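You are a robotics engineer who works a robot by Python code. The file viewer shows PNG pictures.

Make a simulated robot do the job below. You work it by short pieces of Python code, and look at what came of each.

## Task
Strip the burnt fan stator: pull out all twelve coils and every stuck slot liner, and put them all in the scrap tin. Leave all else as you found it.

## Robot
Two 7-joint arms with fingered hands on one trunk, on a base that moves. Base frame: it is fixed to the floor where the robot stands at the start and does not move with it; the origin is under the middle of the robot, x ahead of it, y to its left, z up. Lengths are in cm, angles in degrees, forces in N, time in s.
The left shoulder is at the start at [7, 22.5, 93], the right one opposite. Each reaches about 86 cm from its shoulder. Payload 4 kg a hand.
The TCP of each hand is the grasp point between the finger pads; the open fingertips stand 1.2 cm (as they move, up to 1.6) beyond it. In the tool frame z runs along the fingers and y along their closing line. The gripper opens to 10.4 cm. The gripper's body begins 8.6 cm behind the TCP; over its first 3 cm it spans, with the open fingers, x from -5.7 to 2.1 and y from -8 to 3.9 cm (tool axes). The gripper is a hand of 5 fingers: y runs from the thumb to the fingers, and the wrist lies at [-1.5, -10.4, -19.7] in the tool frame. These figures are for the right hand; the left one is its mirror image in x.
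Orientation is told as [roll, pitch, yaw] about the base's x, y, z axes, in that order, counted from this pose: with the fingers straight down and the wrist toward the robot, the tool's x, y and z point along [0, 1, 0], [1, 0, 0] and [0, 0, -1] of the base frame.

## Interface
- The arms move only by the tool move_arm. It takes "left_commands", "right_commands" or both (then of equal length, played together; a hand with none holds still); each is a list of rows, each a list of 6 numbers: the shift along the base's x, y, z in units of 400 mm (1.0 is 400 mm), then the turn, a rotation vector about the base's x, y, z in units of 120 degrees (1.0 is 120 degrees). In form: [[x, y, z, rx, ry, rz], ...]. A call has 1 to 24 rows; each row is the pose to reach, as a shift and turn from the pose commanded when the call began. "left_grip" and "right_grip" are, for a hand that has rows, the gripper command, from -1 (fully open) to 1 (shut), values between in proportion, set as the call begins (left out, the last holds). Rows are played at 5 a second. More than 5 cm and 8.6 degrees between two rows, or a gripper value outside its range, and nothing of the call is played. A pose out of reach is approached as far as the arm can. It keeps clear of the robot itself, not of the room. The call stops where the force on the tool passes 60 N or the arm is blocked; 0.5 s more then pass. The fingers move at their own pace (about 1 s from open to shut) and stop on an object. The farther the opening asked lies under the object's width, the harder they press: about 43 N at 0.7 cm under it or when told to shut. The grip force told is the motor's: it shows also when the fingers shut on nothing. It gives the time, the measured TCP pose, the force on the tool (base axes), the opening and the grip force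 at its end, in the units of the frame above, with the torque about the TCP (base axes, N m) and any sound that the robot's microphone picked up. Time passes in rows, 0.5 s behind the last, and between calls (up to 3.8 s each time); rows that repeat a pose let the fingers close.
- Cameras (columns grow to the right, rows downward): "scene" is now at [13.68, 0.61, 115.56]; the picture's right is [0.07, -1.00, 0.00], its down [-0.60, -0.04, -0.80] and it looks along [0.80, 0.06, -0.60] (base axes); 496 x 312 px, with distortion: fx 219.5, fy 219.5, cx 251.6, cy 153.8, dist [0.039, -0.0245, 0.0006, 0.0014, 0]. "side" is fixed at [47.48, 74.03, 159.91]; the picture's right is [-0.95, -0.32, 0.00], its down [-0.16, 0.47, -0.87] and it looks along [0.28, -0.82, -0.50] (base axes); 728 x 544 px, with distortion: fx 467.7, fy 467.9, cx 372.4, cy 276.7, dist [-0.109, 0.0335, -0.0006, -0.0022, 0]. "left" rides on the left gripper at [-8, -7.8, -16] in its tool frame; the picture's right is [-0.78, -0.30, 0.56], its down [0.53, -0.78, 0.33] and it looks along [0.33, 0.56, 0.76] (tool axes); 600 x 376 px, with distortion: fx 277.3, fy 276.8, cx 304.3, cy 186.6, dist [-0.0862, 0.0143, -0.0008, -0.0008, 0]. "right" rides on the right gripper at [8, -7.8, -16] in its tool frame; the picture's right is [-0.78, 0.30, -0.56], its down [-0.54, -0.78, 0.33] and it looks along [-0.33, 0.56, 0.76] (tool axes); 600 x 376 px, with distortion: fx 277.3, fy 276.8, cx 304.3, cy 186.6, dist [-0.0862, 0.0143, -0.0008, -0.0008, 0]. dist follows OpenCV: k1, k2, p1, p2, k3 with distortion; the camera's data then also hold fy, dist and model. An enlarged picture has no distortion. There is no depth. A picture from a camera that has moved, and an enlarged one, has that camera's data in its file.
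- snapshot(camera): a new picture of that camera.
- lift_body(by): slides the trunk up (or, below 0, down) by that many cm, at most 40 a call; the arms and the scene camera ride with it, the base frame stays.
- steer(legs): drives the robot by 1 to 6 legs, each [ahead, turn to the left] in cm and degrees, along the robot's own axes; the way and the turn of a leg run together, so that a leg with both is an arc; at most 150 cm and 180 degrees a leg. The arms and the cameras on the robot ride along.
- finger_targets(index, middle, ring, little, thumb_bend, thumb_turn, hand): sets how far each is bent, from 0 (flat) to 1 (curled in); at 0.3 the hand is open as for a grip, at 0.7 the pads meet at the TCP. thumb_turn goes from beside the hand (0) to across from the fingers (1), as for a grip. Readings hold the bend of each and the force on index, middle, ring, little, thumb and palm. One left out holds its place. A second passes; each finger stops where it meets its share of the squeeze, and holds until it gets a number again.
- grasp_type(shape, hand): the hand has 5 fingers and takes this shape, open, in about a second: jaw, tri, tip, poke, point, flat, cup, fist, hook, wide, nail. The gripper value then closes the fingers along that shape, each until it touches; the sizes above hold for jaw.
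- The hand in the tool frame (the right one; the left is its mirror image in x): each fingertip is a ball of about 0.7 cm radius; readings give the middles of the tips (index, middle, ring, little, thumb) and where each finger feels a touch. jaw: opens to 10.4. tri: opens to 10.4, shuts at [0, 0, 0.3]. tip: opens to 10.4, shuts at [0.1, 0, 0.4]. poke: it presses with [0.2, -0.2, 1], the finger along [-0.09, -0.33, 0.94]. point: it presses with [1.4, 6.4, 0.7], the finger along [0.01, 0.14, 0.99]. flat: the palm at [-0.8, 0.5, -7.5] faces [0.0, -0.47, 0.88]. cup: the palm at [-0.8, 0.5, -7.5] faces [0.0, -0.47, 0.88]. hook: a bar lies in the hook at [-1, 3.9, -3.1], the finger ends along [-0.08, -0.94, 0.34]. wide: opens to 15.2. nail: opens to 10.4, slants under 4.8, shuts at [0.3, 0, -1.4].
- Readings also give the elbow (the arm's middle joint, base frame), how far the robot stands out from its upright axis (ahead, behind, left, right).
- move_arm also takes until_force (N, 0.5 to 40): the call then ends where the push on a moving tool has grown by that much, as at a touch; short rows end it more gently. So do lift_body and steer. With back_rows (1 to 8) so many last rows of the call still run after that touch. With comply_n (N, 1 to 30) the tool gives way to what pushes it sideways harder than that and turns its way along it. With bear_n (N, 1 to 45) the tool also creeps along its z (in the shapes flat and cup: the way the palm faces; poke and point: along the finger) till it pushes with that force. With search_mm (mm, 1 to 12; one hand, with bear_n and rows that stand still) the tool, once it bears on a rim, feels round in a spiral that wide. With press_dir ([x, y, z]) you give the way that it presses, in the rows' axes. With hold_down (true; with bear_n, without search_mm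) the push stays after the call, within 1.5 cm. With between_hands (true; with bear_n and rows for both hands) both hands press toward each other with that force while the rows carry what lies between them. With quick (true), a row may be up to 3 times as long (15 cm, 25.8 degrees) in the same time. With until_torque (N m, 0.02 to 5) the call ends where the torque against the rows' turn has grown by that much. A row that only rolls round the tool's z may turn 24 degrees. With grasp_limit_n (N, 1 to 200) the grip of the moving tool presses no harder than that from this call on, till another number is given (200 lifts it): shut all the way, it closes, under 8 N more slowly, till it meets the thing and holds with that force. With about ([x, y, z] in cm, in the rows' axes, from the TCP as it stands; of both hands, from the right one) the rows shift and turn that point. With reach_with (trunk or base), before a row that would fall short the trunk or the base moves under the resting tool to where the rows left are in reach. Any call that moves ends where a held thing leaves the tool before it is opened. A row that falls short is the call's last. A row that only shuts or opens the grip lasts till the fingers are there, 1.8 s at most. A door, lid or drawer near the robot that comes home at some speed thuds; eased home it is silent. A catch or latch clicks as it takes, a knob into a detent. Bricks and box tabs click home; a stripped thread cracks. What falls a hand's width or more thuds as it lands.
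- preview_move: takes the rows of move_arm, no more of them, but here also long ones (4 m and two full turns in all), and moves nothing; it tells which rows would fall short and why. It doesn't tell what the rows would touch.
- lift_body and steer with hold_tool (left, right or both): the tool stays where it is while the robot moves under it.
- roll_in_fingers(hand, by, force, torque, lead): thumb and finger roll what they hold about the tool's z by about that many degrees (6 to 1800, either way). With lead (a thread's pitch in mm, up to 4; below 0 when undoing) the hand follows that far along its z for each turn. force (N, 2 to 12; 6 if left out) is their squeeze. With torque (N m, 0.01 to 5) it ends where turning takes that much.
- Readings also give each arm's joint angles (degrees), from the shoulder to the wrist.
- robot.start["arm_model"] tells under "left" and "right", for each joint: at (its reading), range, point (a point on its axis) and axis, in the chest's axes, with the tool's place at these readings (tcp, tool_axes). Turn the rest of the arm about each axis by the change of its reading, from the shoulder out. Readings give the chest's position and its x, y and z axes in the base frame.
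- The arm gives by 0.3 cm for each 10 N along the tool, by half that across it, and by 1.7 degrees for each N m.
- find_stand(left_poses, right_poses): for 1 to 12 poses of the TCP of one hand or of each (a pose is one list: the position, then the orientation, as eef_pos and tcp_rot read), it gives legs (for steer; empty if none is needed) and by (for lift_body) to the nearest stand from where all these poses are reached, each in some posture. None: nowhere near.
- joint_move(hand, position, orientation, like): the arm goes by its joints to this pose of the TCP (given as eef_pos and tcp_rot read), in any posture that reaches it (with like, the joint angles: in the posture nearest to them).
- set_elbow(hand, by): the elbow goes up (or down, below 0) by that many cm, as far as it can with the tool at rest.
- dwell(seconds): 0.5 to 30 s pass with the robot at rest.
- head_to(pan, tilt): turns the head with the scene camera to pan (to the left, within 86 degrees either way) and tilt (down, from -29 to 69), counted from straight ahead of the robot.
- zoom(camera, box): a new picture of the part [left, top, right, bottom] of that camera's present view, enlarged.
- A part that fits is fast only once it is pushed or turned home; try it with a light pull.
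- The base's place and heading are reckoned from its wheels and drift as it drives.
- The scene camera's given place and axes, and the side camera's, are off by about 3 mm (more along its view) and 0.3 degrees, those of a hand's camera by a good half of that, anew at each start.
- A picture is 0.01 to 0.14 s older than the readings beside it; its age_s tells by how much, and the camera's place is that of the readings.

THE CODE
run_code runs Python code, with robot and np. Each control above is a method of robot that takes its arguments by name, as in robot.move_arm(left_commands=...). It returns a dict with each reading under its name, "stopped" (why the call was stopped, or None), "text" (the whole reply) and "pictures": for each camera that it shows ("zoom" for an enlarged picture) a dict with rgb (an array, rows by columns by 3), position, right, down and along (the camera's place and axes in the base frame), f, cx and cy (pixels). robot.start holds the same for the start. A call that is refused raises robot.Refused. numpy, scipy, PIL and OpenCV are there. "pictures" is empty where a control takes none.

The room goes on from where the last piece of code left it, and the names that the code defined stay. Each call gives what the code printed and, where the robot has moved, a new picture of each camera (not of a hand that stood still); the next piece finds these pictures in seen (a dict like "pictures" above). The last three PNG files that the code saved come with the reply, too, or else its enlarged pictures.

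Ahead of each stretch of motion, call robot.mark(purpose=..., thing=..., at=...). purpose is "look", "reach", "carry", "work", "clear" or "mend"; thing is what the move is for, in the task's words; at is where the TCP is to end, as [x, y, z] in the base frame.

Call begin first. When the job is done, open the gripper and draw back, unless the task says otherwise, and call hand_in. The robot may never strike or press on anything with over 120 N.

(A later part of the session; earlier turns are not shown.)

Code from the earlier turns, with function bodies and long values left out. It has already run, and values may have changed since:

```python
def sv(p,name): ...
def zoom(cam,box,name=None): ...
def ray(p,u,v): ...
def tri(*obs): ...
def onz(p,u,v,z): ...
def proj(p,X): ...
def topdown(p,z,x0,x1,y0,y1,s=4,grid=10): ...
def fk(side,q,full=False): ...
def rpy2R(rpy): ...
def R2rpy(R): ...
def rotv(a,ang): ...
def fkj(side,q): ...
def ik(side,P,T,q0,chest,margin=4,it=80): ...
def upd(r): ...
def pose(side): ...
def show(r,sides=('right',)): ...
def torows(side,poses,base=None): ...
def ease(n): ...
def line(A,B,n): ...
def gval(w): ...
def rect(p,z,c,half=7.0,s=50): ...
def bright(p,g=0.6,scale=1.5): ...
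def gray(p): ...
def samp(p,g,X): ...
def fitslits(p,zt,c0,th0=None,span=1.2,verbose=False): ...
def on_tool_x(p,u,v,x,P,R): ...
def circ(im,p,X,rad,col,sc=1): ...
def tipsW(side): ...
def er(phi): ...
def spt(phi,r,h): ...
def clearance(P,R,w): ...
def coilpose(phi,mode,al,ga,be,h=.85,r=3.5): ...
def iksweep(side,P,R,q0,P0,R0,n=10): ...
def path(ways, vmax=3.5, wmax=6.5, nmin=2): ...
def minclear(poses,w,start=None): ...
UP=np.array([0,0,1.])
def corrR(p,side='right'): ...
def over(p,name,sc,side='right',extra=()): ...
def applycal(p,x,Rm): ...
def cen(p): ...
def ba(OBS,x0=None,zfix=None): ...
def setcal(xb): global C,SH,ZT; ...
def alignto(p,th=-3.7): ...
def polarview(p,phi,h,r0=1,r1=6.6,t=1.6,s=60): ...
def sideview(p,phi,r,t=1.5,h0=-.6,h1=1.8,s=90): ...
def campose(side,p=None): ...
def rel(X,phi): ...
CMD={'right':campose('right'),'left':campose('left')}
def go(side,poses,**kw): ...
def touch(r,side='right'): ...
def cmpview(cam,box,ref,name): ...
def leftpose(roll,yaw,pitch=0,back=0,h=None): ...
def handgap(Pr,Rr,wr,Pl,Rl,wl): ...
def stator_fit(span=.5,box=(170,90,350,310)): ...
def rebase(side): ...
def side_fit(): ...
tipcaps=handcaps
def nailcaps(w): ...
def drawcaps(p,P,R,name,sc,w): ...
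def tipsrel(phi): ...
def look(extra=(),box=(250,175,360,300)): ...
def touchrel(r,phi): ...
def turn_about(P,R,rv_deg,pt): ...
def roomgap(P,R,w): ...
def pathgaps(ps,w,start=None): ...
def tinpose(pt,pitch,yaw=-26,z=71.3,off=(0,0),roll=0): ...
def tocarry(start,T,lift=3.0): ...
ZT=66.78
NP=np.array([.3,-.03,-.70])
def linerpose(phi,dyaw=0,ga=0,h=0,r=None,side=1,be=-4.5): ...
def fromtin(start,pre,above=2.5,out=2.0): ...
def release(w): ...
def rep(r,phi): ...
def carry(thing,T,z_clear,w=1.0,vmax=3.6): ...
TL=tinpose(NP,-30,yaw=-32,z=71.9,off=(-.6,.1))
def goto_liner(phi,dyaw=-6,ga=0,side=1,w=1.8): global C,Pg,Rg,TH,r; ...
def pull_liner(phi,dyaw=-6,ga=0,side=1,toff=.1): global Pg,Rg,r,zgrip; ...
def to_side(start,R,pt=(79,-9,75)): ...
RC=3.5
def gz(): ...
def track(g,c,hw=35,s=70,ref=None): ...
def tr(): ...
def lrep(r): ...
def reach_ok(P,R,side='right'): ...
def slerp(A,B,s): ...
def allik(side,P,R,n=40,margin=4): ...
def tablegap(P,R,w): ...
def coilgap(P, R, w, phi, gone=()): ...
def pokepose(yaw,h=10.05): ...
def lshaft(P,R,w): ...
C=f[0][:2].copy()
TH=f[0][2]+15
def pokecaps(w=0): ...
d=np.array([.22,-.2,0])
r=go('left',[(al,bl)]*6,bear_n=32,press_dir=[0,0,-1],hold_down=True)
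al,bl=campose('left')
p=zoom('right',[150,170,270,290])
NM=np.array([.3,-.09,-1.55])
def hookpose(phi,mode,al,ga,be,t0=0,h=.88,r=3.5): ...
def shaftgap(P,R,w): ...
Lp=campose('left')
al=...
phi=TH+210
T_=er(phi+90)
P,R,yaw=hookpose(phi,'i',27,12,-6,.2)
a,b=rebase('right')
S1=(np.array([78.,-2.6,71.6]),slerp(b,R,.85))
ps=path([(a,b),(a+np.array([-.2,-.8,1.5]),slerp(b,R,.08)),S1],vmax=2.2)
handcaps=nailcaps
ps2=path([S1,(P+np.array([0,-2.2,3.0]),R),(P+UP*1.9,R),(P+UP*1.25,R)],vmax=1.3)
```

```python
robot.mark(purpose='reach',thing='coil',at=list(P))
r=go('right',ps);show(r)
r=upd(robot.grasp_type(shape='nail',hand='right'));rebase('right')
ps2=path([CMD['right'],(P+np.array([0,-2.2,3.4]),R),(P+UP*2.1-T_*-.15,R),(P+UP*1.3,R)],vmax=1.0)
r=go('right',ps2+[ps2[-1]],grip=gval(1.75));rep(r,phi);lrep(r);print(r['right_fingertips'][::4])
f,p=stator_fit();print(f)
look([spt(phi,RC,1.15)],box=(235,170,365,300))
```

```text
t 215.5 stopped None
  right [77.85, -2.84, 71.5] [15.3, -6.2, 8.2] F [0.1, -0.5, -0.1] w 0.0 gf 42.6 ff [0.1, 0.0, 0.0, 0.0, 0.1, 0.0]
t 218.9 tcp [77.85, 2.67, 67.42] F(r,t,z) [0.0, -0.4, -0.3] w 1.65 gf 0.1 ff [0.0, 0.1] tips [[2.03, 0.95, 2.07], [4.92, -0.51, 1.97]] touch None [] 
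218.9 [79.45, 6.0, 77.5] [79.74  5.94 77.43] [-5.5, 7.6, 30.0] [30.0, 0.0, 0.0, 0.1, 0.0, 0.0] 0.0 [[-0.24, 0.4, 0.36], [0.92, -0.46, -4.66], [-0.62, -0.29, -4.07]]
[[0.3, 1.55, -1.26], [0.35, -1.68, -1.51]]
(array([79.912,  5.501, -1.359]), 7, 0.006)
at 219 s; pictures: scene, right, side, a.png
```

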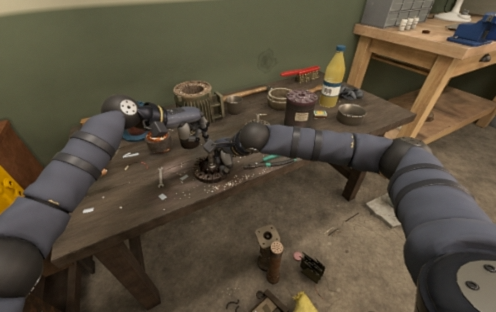

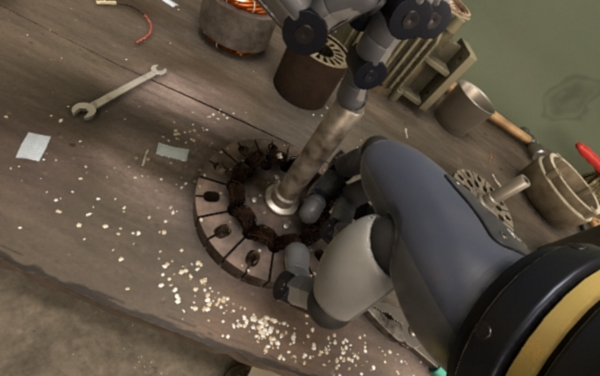

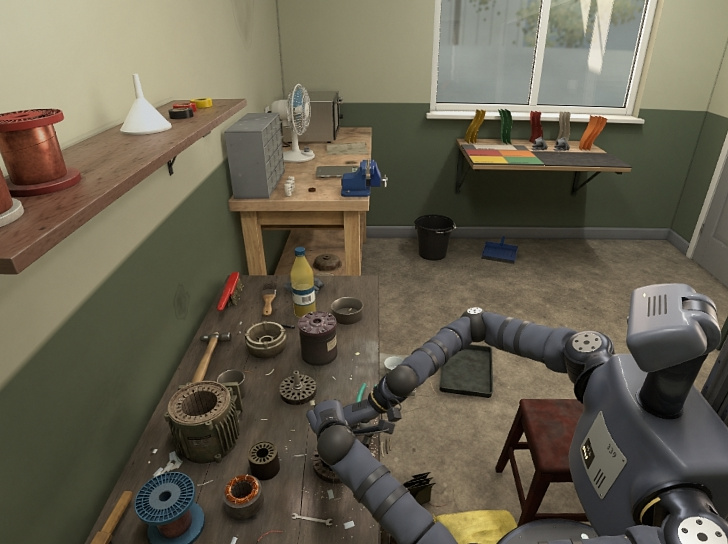

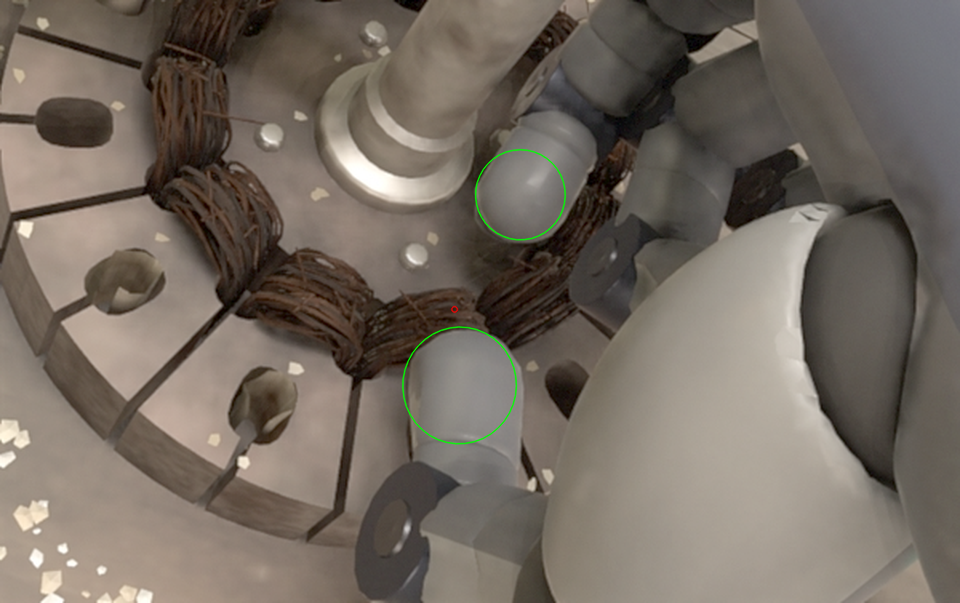

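```python
C=f[0][:2].copy();TH=f[0][2]+15;phi=TH+210;E=er(phi);T_=er(phi+90)
def lrelax(F,bear=30,k=.05):
    al,bl=rebase('left');d=np.r_[np.array(F[:2])*k,0]
    robot.mark(purpose='work',thing='stator',at=list(al+d))
    r=go('left',[(al+d*.5,bl),(al+d,bl),(al+d,bl)],bear_n=bear,press_dir=[0,0,-1],hold_down=True);lrep(r);print(r['left_wrist_force']);return r
r=lrelax(r['left_wrist_force'])
a,b=rebase('right');tp=np.array(tipsrel(phi));print(tp)
d=E*(3.5-tp[:,0].mean())+T_*(.22-tp[:,1].mean());dz=tp[:,2].mean()-1.05
robot.mark(purpose='reach',thing='coil',at=list(P))
r=go('right',[(a+d-UP*dz*s,b) for s in (.25,.6,.9,1)],until_force=4);rep(r,phi)
a,b=rebase('right')
r=go('right',[(a,b)]*2,bear_n=4,press_dir=[0,0,-1]);rep(r,phi);print(touch(r))
look([spt(phi,RC,1.15)],box=(235,170,365,300))
```

```text
219.9 [79.33, 6.32, 77.36] [79.52  6.26 77.35] [-4.1, 5.1, 29.2] [28.5, 0.0, 0.1, 0.0, 0.0, 0.0] 0.1 [[-0.13, 0.76, 0.5], [0.92, -0.46, -4.66], [-0.62, -0.29, -4.07]]
[-4.1, 5.1, 29.2]
[[ 1.96  1.04  2.07]
 [ 4.84 -0.43  1.97]]
t 221.1 tcp [77.79, 2.78, 66.49] F(r,t,z) [-0.2, -0.6, -0.2] w 1.69 gf 0.0 ff [0.0, 0.0] tips [[2.0, 1.02, 1.08], [4.89, -0.44, 0.99]] touch None [] 
t 222.0 tcp [77.82, 2.75, 66.16] F(r,t,z) [0.2, -0.3, 0.9] w 1.7 gf 0.1 ff [0.0, 2.0] tips [[1.94, 1.02, 0.85], [4.85, -0.33, 0.79]] touch [[4.96, -0.46, 0.04]] [] 
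['left_mean force: [-0.04, 1.25, 29.08]', 'right_mean force: [-0.37, 0.08, 0.95]', 'right_touch: [-, -, -, -, [0.16, -1.88, -0.84]]']
at 222 s; pictures: scene, right, side, a.png
```

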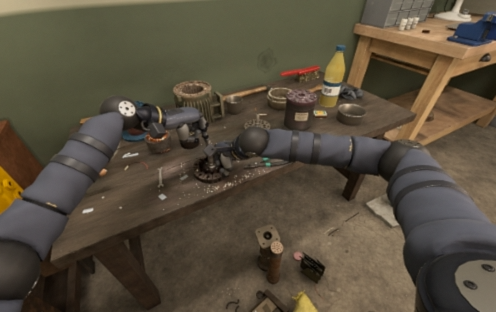

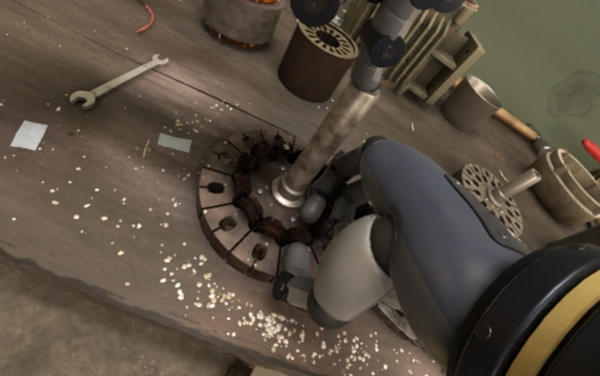

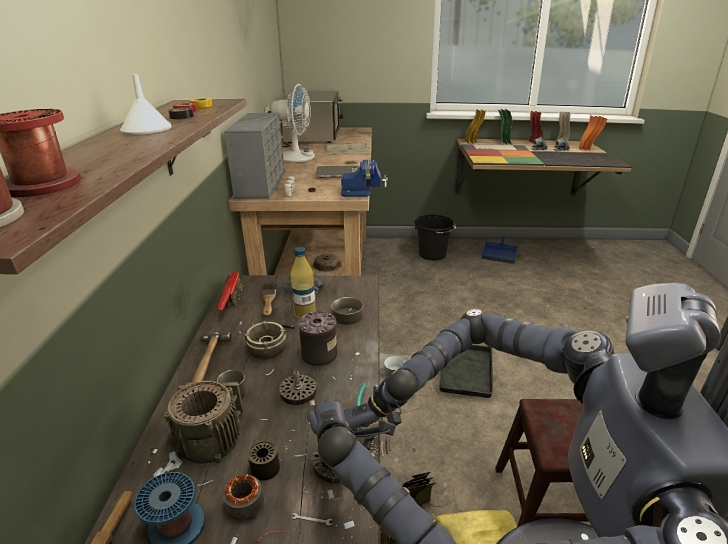

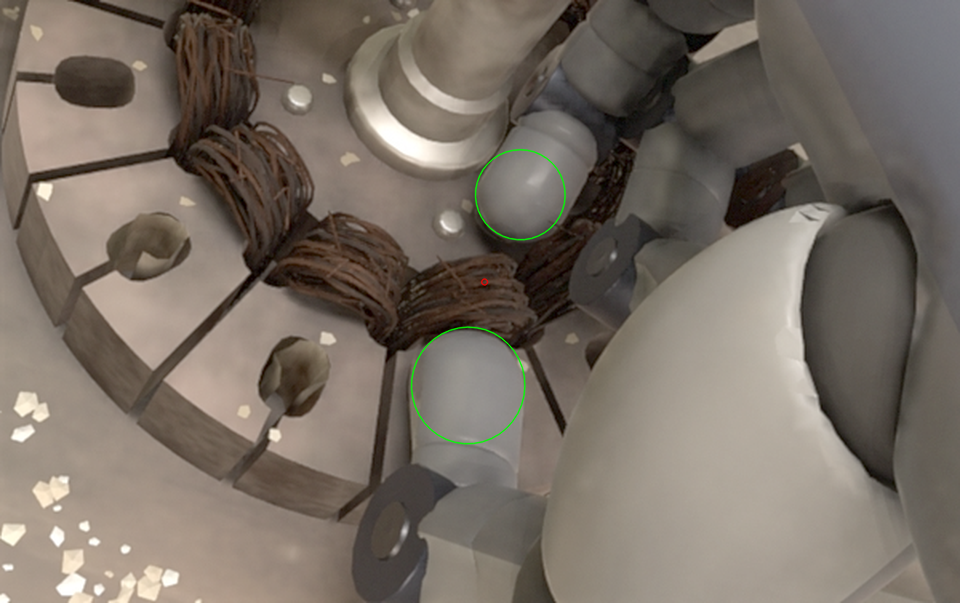

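```python
a,b=rebase('right')
robot.mark(purpose='work',thing='coil',at=list(a+UP*2.5))
r=go('right',[(a,b)]*3,grip=1,grasp_limit_n=20,bear_n=3,press_dir=[0,0,-1]);rep(r,phi);print(r['right_fingertips'][::4],touch(r),r['right_ft_torque']);lrep(r)
look([spt(phi,RC,1.15)],box=(235,170,365,300))
p=zoom('scene',[195,155,230,182]);bright(p,g=.5,scale=1.6).save('b.png')
p=zoom('left',[345,270,445,360]);bright(p,g=.5,scale=1.6).save('c.png')
```

```text
t 224.5 tcp [77.88, 2.87, 66.13] F(r,t,z) [-1.2, 0.3, 3.6] w 0.48 gf 20.1 ff [19.8, 17.3] tips [[2.42, 0.56, 0.87], [4.36, 0.02, 0.83]] touch [[2.97, 0.61, 0.2], [4.0, -0.03, 0.95]] [] 
[[0.44, 0.95, -1.32], [0.1, -1.02, -1.58]] ['left_mean force: [2.86, -0.41, 29.45]', 'right_mean force: [1.08, 0.56, 3.65]', 'right_touch: [[0.02, 0.41, -0.78], -, -, -, [0.32, -0.71, -1.62]]'] [0.06, -0.11, 0.07]
224.5 [79.55, 6.08, 77.48] [79.78  6.06 77.42] ['left_mean force: [2.86, -0.41, 29.45]'] [30.2, 0.0, 0.0, 0.0, 0.0, 0.1] 0.2 [[-0.18, 0.25, 0.38], [0.92, -0.46, -4.66], [-0.62, -0.29, -4.07]]
at 224 s; pictures: scene, right, side, a.png, b.png, c.png
```

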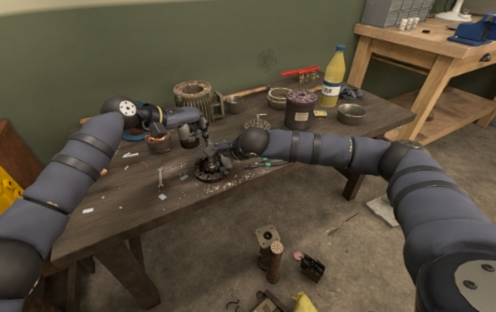

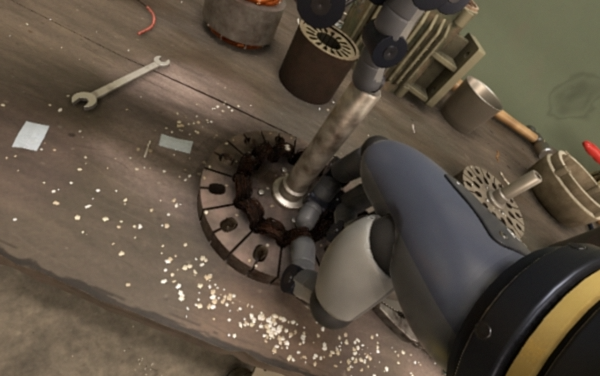

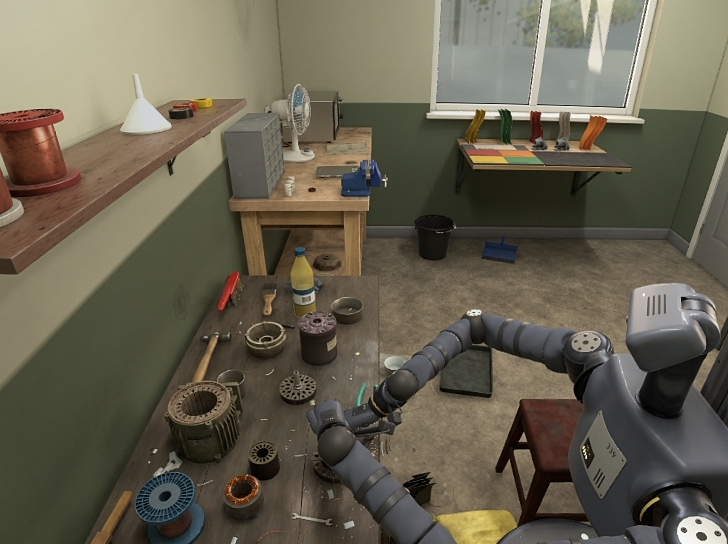

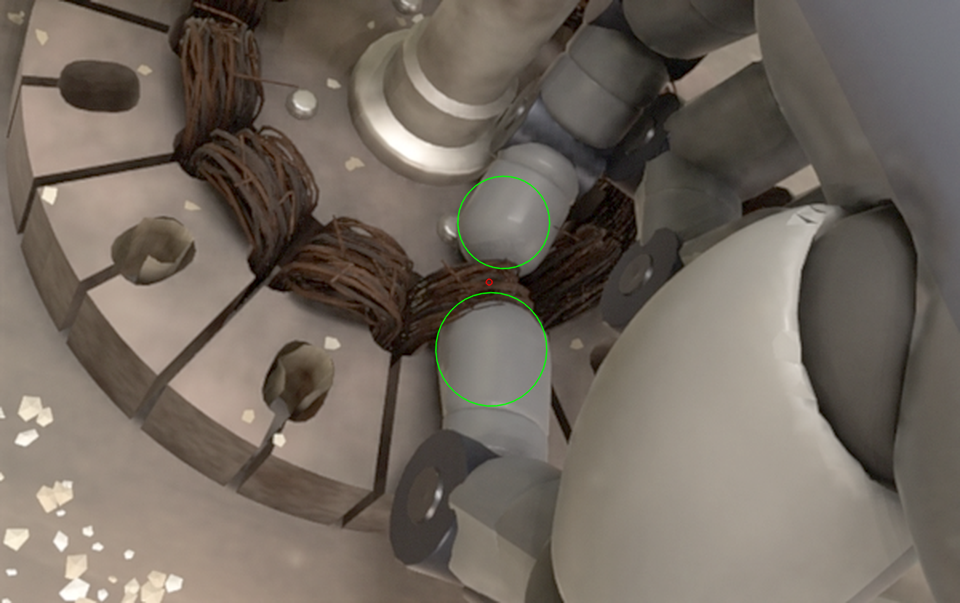

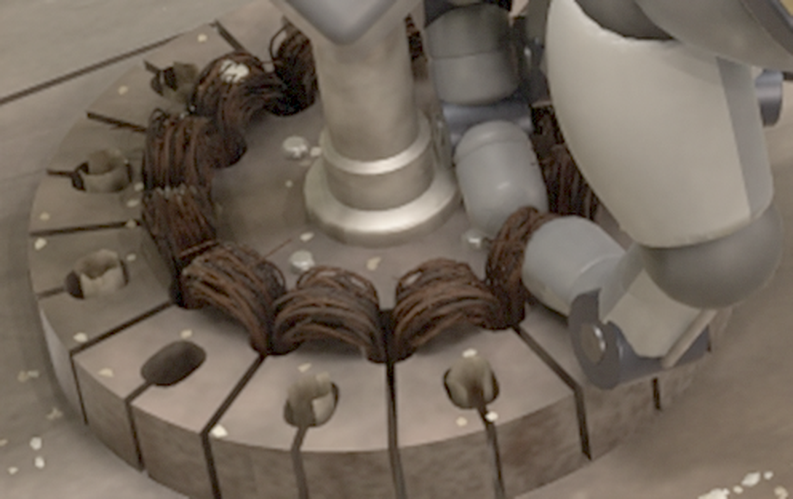

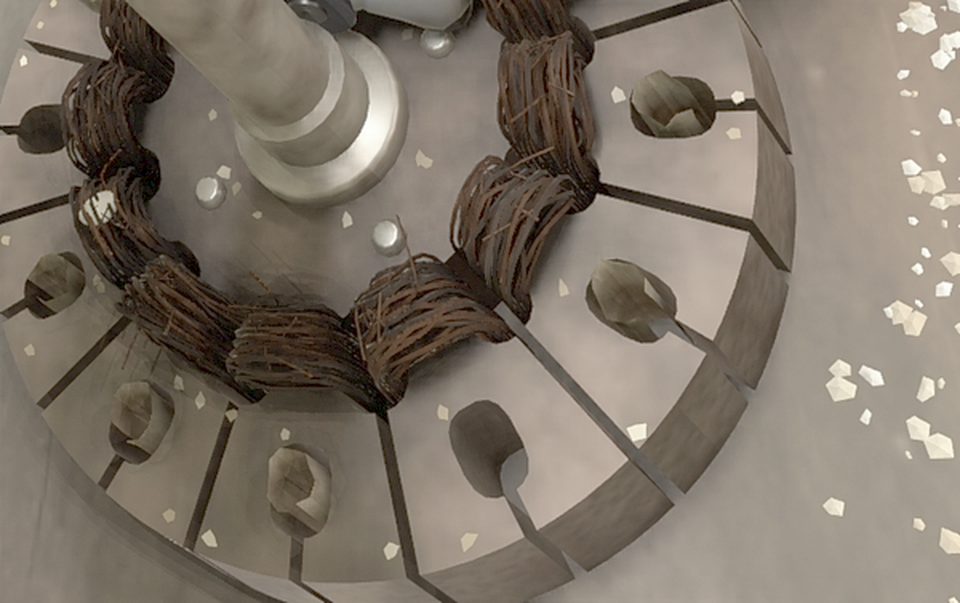

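```python
a,b=rebase('right')
r=go('right',[(a,b)]*2,grip=1,grasp_limit_n=200);Fm=rep(r,phi);print('    ',r['right_fingertips'][::4])
for k,s in enumerate([.5,.45,.4,.35,.3,.3,.3,.3,.3]):
    a,b=CMD['right']
    r=go('right',[(a+UP*s,b)]*2);Fm=rep(r,phi);print('    ',r['right_fingertips'][::4],r['right_ft_torque'],r['left_wrist_force'])
    if r['stopped'] or 'heard' in r['text'] or Fm[2]<-29: break
look([spt(phi,RC,1.15)],box=(235,170,365,300))
p=zoom('scene',[195,150,235,182]);bright(p,g=.5,scale=1.6).save('b.png')
```

```text
t 225.4 tcp [77.84, 2.85, 66.11] F(r,t,z) [-1.5, -0.3, 2.8] w 0.44 gf 43.2 ff [36.9, 36.5] tips [[2.36, 0.53, 0.79], [4.34, 0.09, 0.81]] touch [[2.9, 0.57, 0.12], [3.84, 0.05, 0.79]] [] 
     [[0.44, 0.95, -1.32], [0.01, -1.0, -1.66]]
t 225.9 tcp [77.76, 2.86, 66.29] F(r,t,z) [-0.2, -2.8, -4.1] w 0.36 gf 43.0 ff [35.3, 35.4] tips [[2.51, 0.58, 0.99], [4.44, 0.19, 1.14]] touch [[2.97, 0.65, 0.43], [4.03, 0.15, 1.05]] [] 
     [[0.42, 0.97, -1.3], [-0.02, -0.9, -1.76]] [0.16, -0.27, 0.12] [1.5, 0.0, 31.3]
t 226.5 tcp [77.71, 2.85, 66.25] F(r,t,z) [-0.2, -4.1, -10.2] w 0.24 gf 42.9 ff [34.2, 33.8] tips [[2.41, 0.5, 0.88], [4.43, 0.05, 1.05]] touch [[3.07, 0.55, 0.34], [4.03, 0.07, 1.0]] [] 
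     [[0.42, 1.07, -1.18], [0.0, -0.9, -1.66]] [0.17, -0.24, 0.16] [0.6, -0.4, 31.1]
t 227.2 tcp [77.77, 2.77, 66.39] F(r,t,z) [-2.3, -2.6, -14.4] w 0.1 gf 42.7 ff [34.3, 32.4] tips [[2.4, 0.56, 0.77], [4.38, -0.0, 1.04]] touch [[3.03, 0.7, 0.09], [3.88, -0.01, 0.92]] [] 
     [[0.28, 1.08, -1.12], [0.0, -0.9, -1.66]] [0.19, -0.25, 0.16] [0.6, 0.8, 31.1]
t 228.1 tcp [77.65, 2.85, 66.54] F(r,t,z) [-2.7, -3.7, -18.7] w 0.0 gf 43.0 ff [31.6, 31.8] tips [[2.53, 0.6, 1.03], [4.43, 0.26, 1.3]] touch [[3.06, 0.66, 0.46], [3.95, 0.15, 1.19]] [] 
     [[0.28, 1.08, -1.12], [-0.16, -0.73, -1.68]] [0.17, -0.25, 0.14] [0.8, 0.2, 32.0]
t 228.8 tcp [77.62, 2.84, 66.58] F(r,t,z) [-1.0, -3.3, -20.8] w 0.0 gf 43.0 ff [30.7, 33.2] tips [[2.53, 0.69, 0.96], [4.37, 0.42, 1.24]] touch [[2.99, 0.85, 0.32], [3.89, 0.35, 1.22]] [] 
     [[0.34, 1.1, -1.05], [-0.14, -0.63, -1.61]] [0.16, -0.2, 0.09] [0.8, 0.4, 30.3]
t 229.6 tcp [77.66, 2.61, 66.52] F(r,t,z) [2.8, -2.4, -25.4] w 0.0 gf 42.9 ff [26.6, 37.4] tips [[2.6, 0.77, 0.94], [4.52, 0.55, 1.06]] touch [[3.03, 0.93, 0.22], [3.92, 0.35, 0.97]] [] 
     [[0.34, 1.1, -1.05], [-0.26, -0.69, -1.47]] [0.2, -0.22, 0.04] [0.3, 1.1, 31.1]
t 230.4 tcp [77.86, 2.92, 68.73] F(r,t,z) [-0.5, -0.9, 1.4] w 0.0 gf 43.6 ff [45.2, 55.4] tips [[2.82, 0.22, 3.45], [4.14, 1.12, 3.66]] touch [[3.04, 0.47, 3.34], [3.69, 0.98, 3.58]] ['heard: pop'] 
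     [[0.59, 0.53, -1.41], [-0.72, -0.21, -2.0]] [-0.05, 0.02, -0.03] [2.2, 0.6, 29.3]
at 230 s; pictures: scene, right, side, a.png, b.png
```

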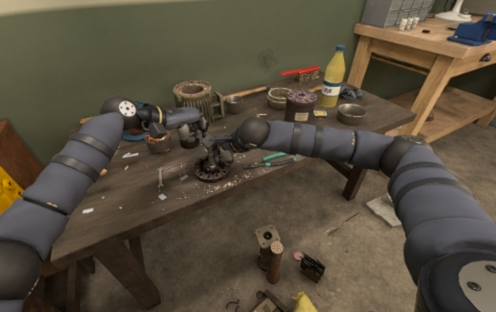

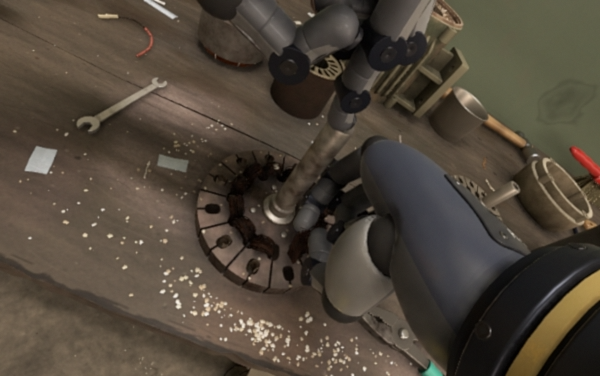

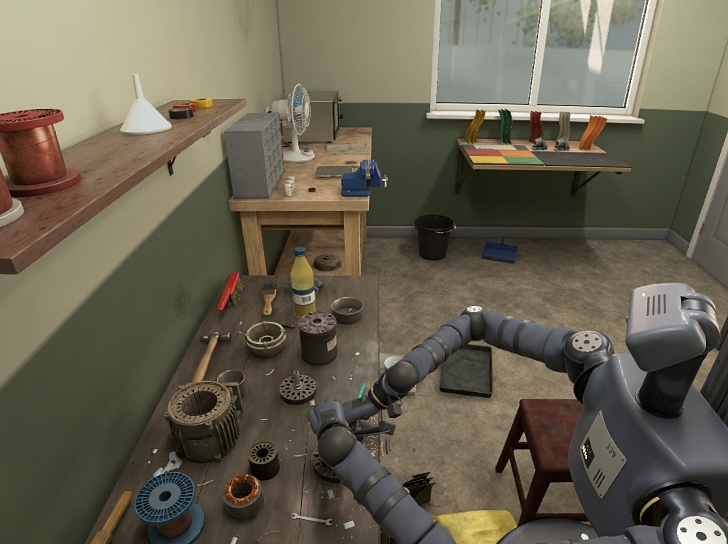

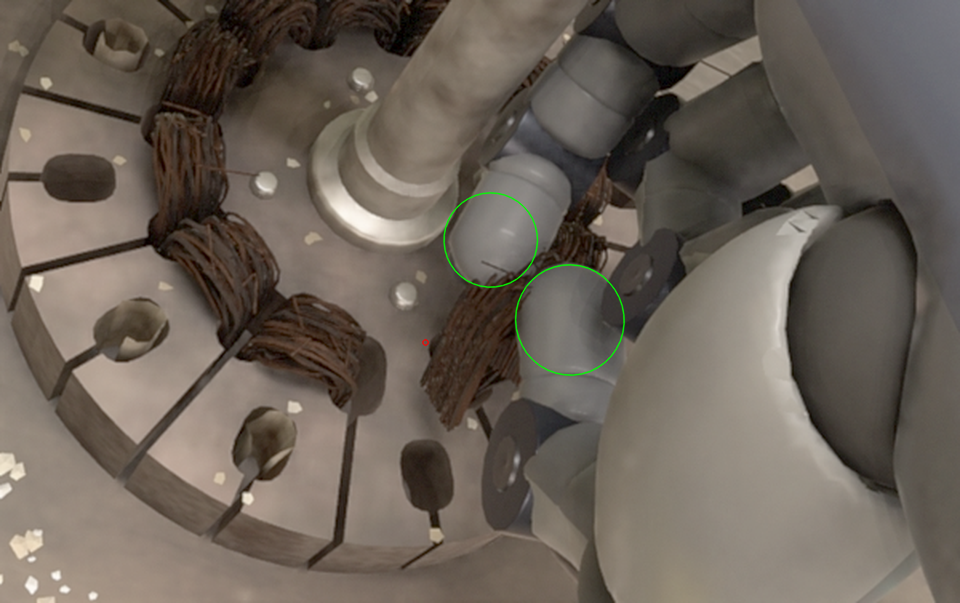

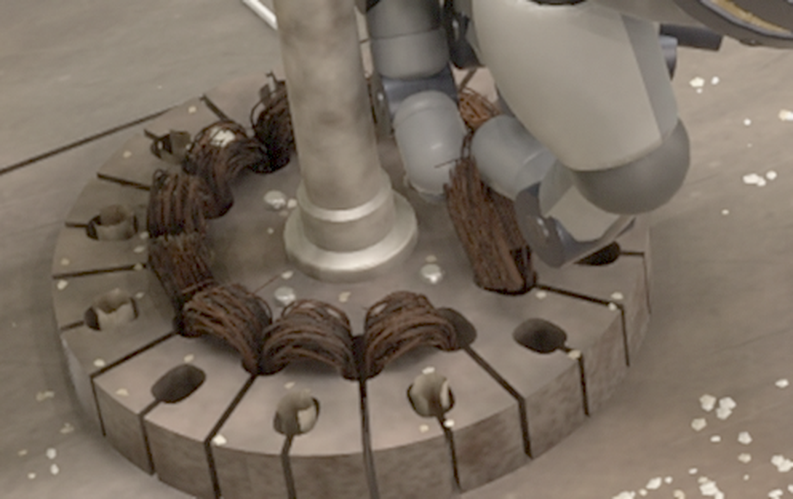

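```python
print(TL[0],R2rpy(TL[1]),TL[0]+TL[1]@NP)
a,b=rebase('right');CMD['left']=campose('left')
def coilways(a,b,E,T):
    return [(a,b),(a+UP*.6+E*.35,b),(a+UP*1.5+E*2.0+np.array([0,-.8,0]),b),(np.array([79.,-9,73.]),slerp(b,T[1],.2)),(np.array([85,-29,75.]),slerp(b,T[1],.55)),(T[0]+[-5,4.5,2.8],slerp(b,T[1],.92)),T]
TC=(TL[0]+UP*.2,TL[1])
w_=coilways(a,b,E,TC)
ps=[w_[1]]+path(w_[1:],vmax=3.8);print(len(ps),pathgaps(ps,.5))
for p_,t_ in ps[:5]: print(p_.round(1))
print(robot.preview_move(right_commands=torows('right',ps[:24],CMD['right']))['text'][:100])
```

```text
[ 99.65987399 -54.25365388  71.30878222] [  0. -30. -32.] [ 99.5 -53.8  71.9]
19 {'motor': 4.7, 'bottle': 8.9, 'st2': 10.7, 'tin': 1.4, 'table': 3.5, 'shaft': 0.2, 'left': 0.9}
[77.5  2.8 69.3]
[76.4  1.2 70. ]
[76.5 -1.  70.8]
[77.2 -3.7 71.7]
[78.3 -7.  72.6]
every row is in reach
right fingertips at the last pose, as now bent (base frame): [[99.7, -53.9, 72
at 230 s; pictures: scene, side
```

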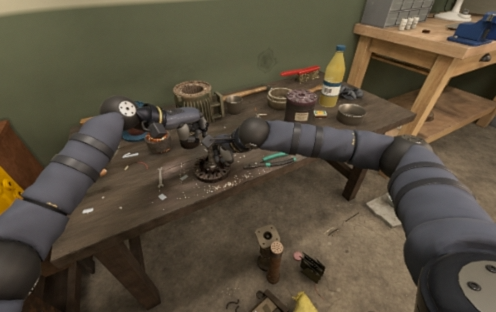

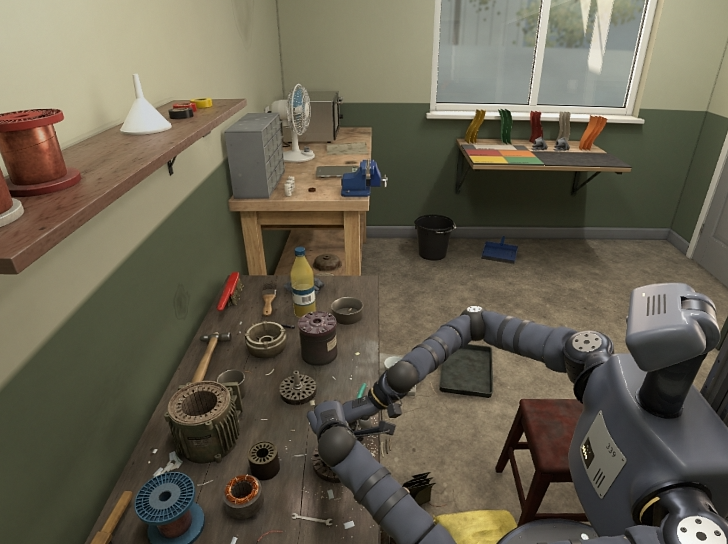

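```python
robot.mark(purpose='carry',thing='coil',at=list(TC[0]))
r=go('right',[(a+UP*.3+E*.1,b),w_[1],(a+UP*1.15+E*1.2,b)],grip=1,grasp_limit_n=16);rep(r,phi);print(r['right_fingertips'][::4])
look([spt(phi,RC,1.15)],box=(235,170,365,300))
```

```text
t 232.0 tcp [76.93, 2.07, 69.85] F(r,t,z) [-0.5, 0.5, 0.0] w 0.0 gf 16.2 ff [33.1, 33.5] tips [[4.6, 0.15, 4.48], [5.36, 1.5, 4.55]] touch [[4.34, 0.39, 4.52], [5.04, 1.14, 4.55]] [] 
[[0.48, -0.19, -1.48], [-1.02, -0.24, -1.88]]
at 232 s; pictures: scene, right, side, a.png
```

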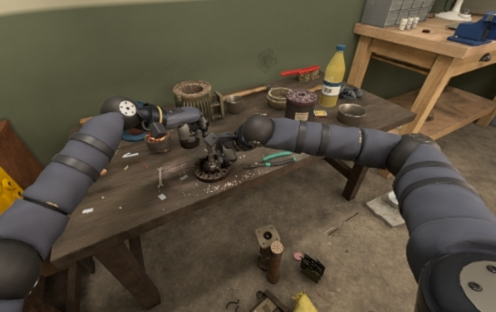

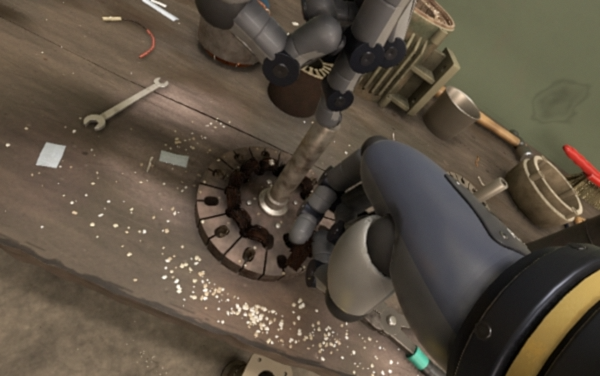

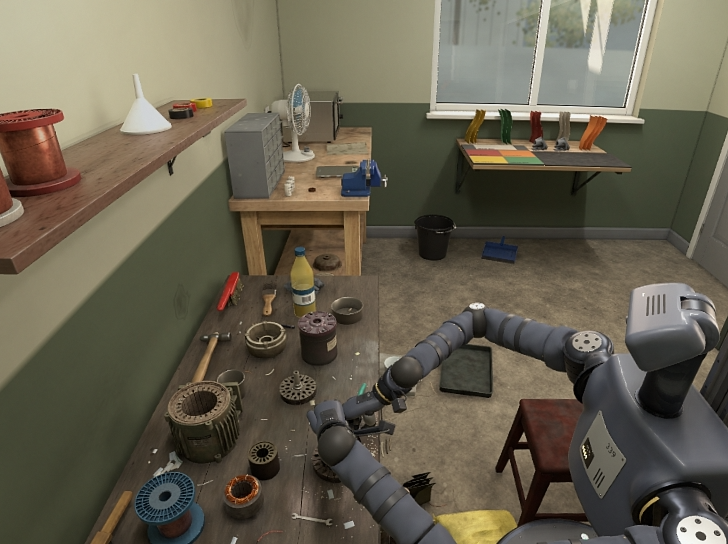

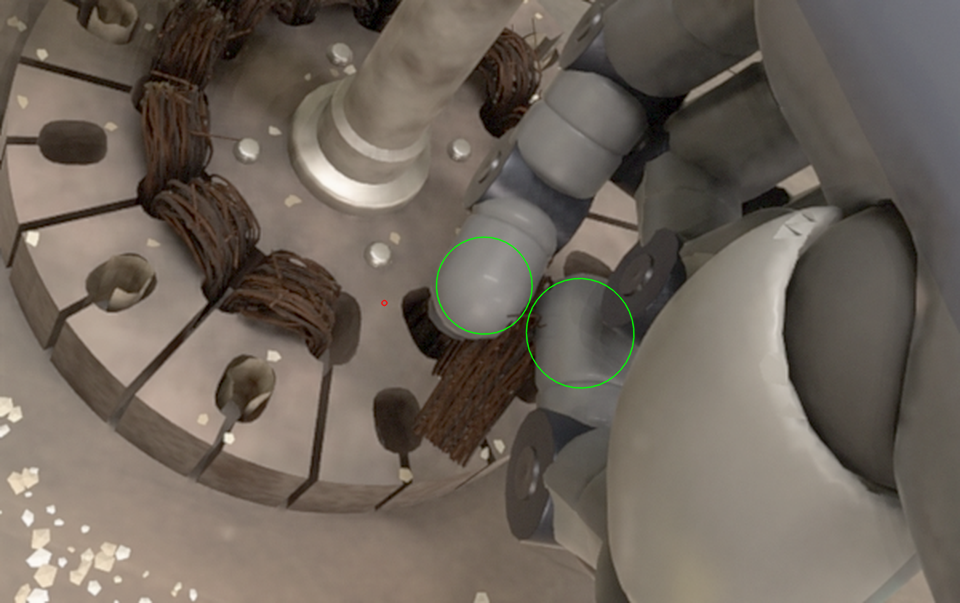

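```python
a,b=CMD['right'];TC=(TL[0]-UP*.3,TL[1])
ways=[(a,b),(a+UP*.7+E*.8+np.array([0,-1.2,0]),b),(np.array([79.,-9,73.]),slerp(b,TC[1],.2)),(np.array([85,-29,75.]),slerp(b,TC[1],.55)),(TC[0]+[-5,4.5,3.4],slerp(b,TC[1],.92)),(TC[0]+[-1,.9,1.5],TC[1]),TC]
ps=path(ways,vmax=3.8);print(len(ps),pathgaps(ps,.5))
r=go('right',ps);show(r);print(touch(r),r['right_fingertips'][::4])
p=zoom('right',[200,130,400,330]);bright(p,scale=1.6).save('a.png')
p=zoom('side',[320,280,375,330]);bright(p,scale=1.2).save('b.png')
```

```text
18 {'motor': 4.7, 'bottle': 8.9, 'st2': 10.8, 'tin': 1.0, 'table': 4.1, 'shaft': 1.6, 'left': 2.1}
t 236.1 stopped None
  right [99.63, -54.47, 70.84] [0.2, -29.5, -32.0] F [-0.2, 0.0, -0.1] w 0.0 gf 15.8 ff [31.8, 0.0, 0.1, 0.1, 22.6, 0.0]
['right_touch: [[0.42, -0.65, -2.03], -, -, -, [-0.42, -0.6, -1.98]]'] [[0.71, -1.09, -2.21], [-0.83, -0.09, -1.66]]
at 236 s; pictures: scene, right, side, a.png, b.png
```

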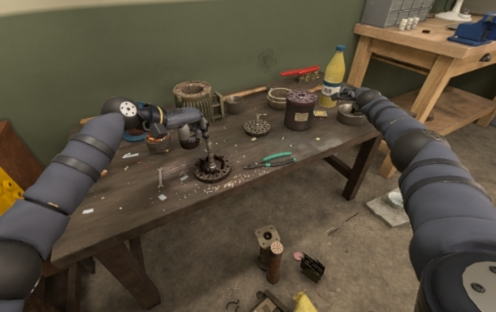

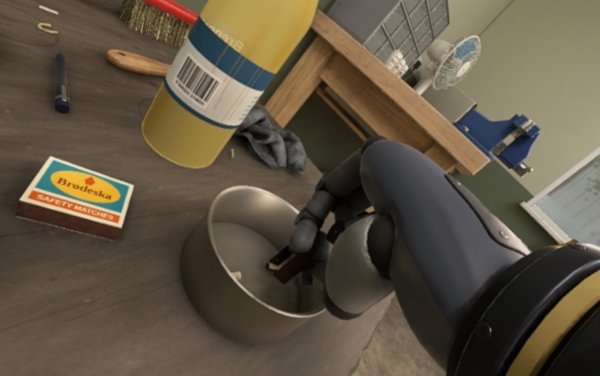

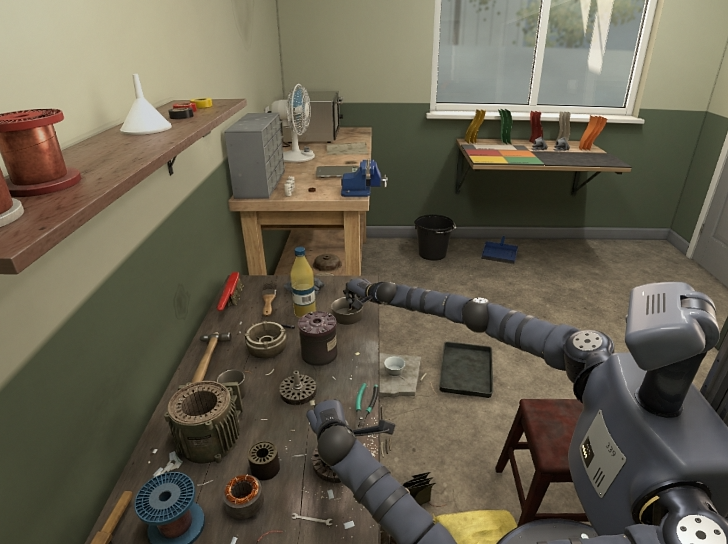

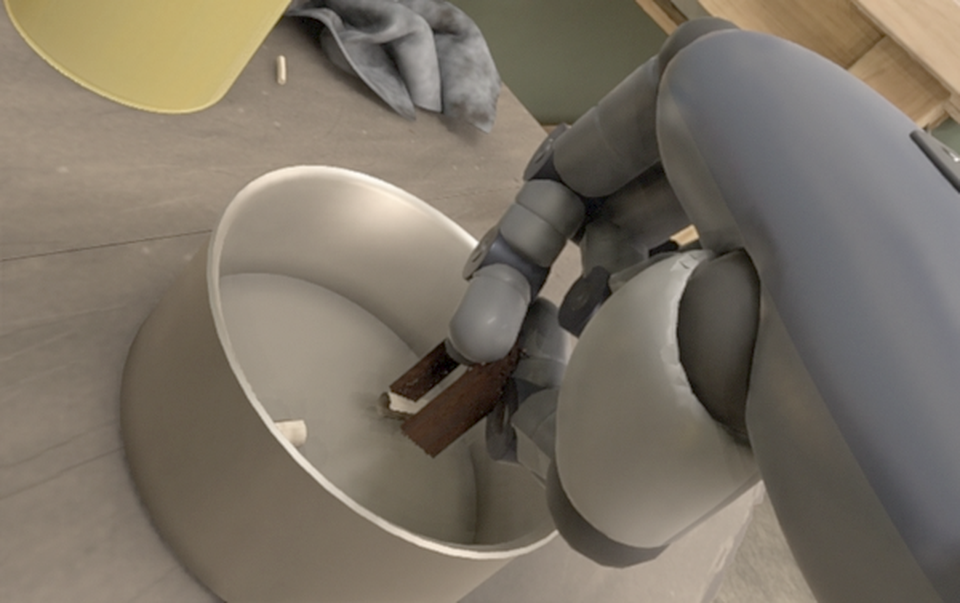

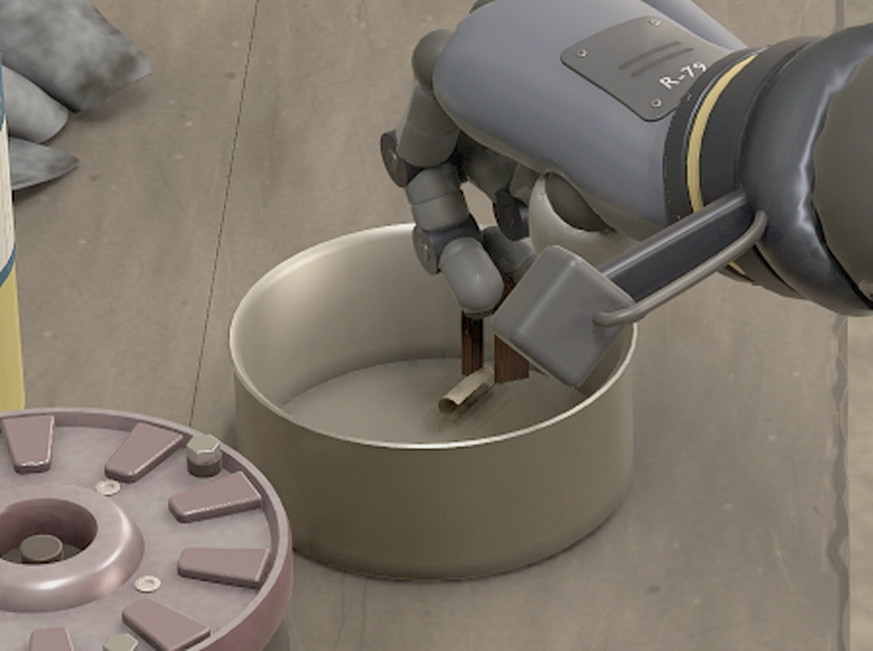

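```python
r=release(2.0)
p=zoom('right',[200,130,400,330]);bright(p,scale=1.6).save('a.png')
p=zoom('side',[320,280,375,330]);bright(p,scale=1.2).save('b.png')
pr=zoom('right',[215,140,250,170]);bright(pr,scale=1).save('c.png')
print(onz(pr,300,150,65.1),onz(pr,300,220,65.1))
```

```text
t 238.1 stopped None
  right [99.58, -54.29, 70.73] [0.3, -29.6, -32.0] F [0.3, 1.7, 0.1] w 2.35 gf 0.0 ff [0.3, 0.1, 0.1, 0.1, 0.1, 0.1]
['left_mean force: [5.68, -2.54, 29.06]', 'right_mean force: [-0.04, -0.08, -0.31]']
[116.72792436 -58.02324052  65.1       ] [115.52914735 -57.62469919  65.1       ]
at 238 s; pictures: scene, right, side, a.png, b.png, c.png
```

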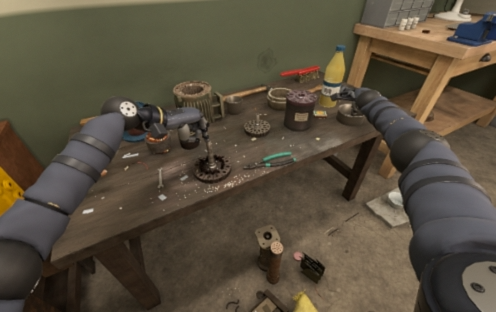

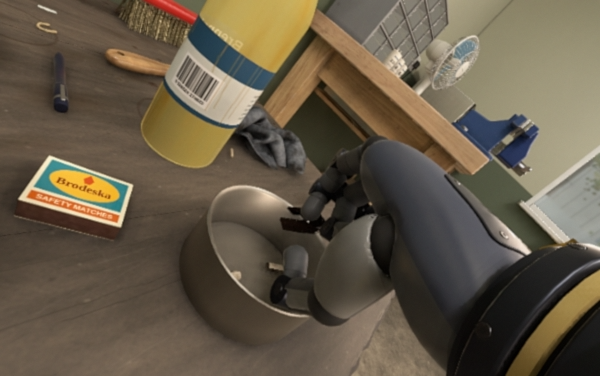

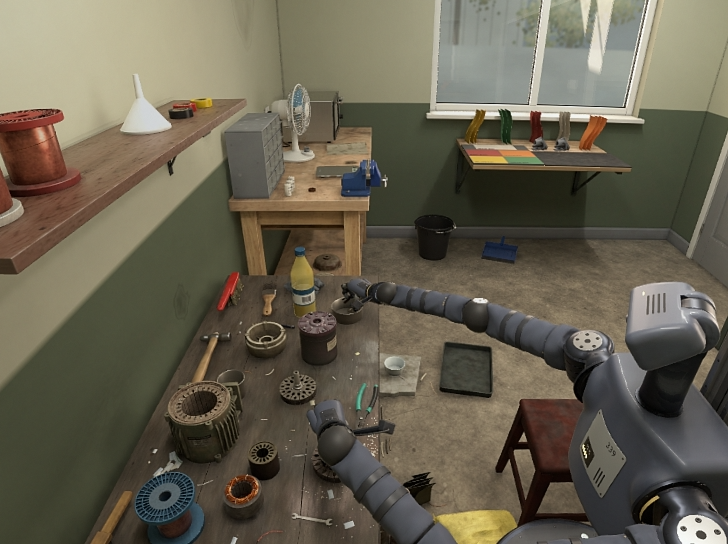

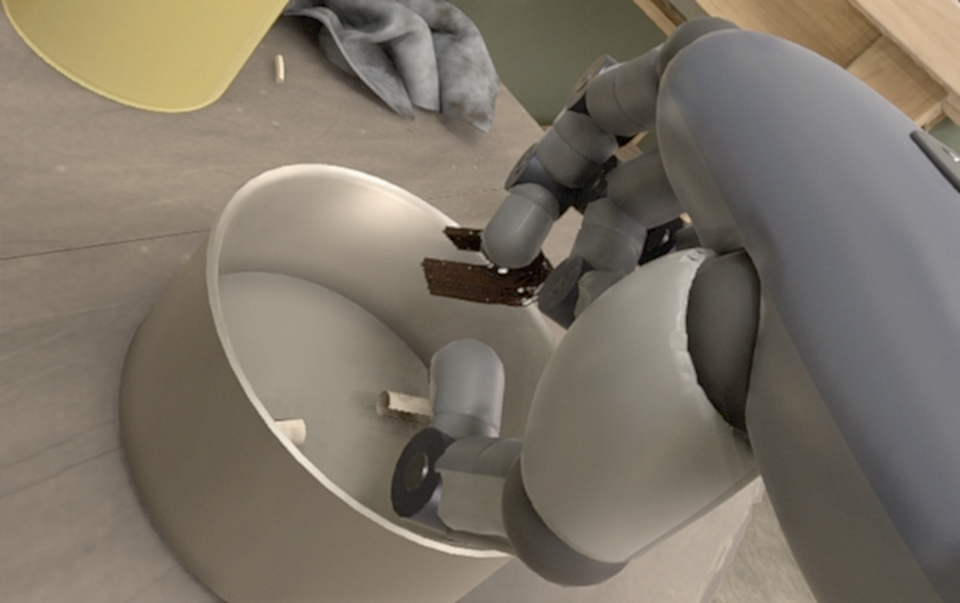

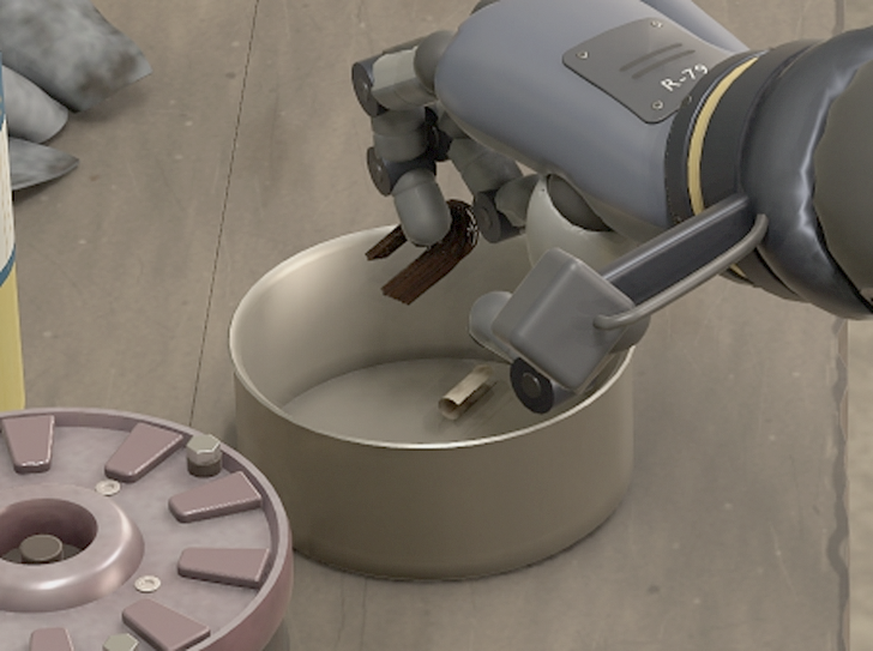

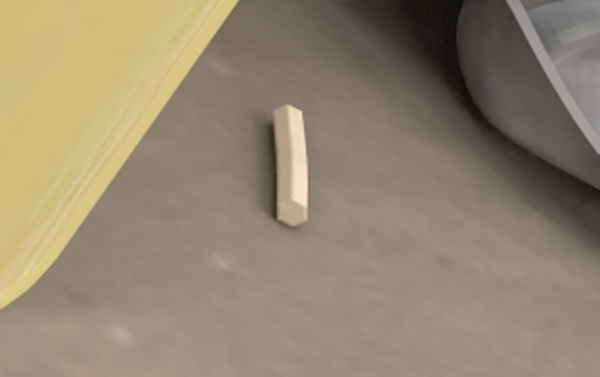

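```python
print(r['text'][r['text'].index('right_eef'):][:700])
p=zoom('right',[272,180,342,250]);bright(p,g=.5,scale=1.7).save('a.png')
p=zoom('side',[338,286,360,306]);bright(p,g=.5,scale=1.2).save('b.png')
p=zoom('scene',[332,88,368,118]);bright(p,g=.5,scale=1.7).save('c.png')
```

```text
right_eef_pos: [99.58, -54.29, 70.73]
right_tcp_rot: [0.3, -29.6, -32.0]
right_wrist_force: [0.3, 1.7, 0.1]
right_mean force: [-0.04, -0.08, -0.31]
right_ft_torque: [0.05, 0.01, 0.01]
right_grip_width: 2.35
right_grip_force: 0.0
right_shape: nail
right_bend: [0.72, 0.93, 0.95, 0.96, 0.5, 1.0]
right_finger forces: [0.3, 0.1, 0.1, 0.1, 0.1, 0.1]
right_fingertips: [[0.31, 1.81, -1.41], [-0.8, -0.37, -4.69], [-2.56, -0.68, -5.62], [-3.6, -0.78, -6.31], [0.33, -1.83, -1.52]]
right_joint angles: [71.4, 54.3, -69.0, 23.6, -143.5, 23.0, -131.4]
right_elbow: [53.63, -36.0, 86.95]
right joints allow a turn about the tool's z of: [20.0, 0.0]
trunk travel left (down, up): [-42.3, 51.7]
robot x, y, headi
at 238 s; pictures: a.png, b.png, c.png
```

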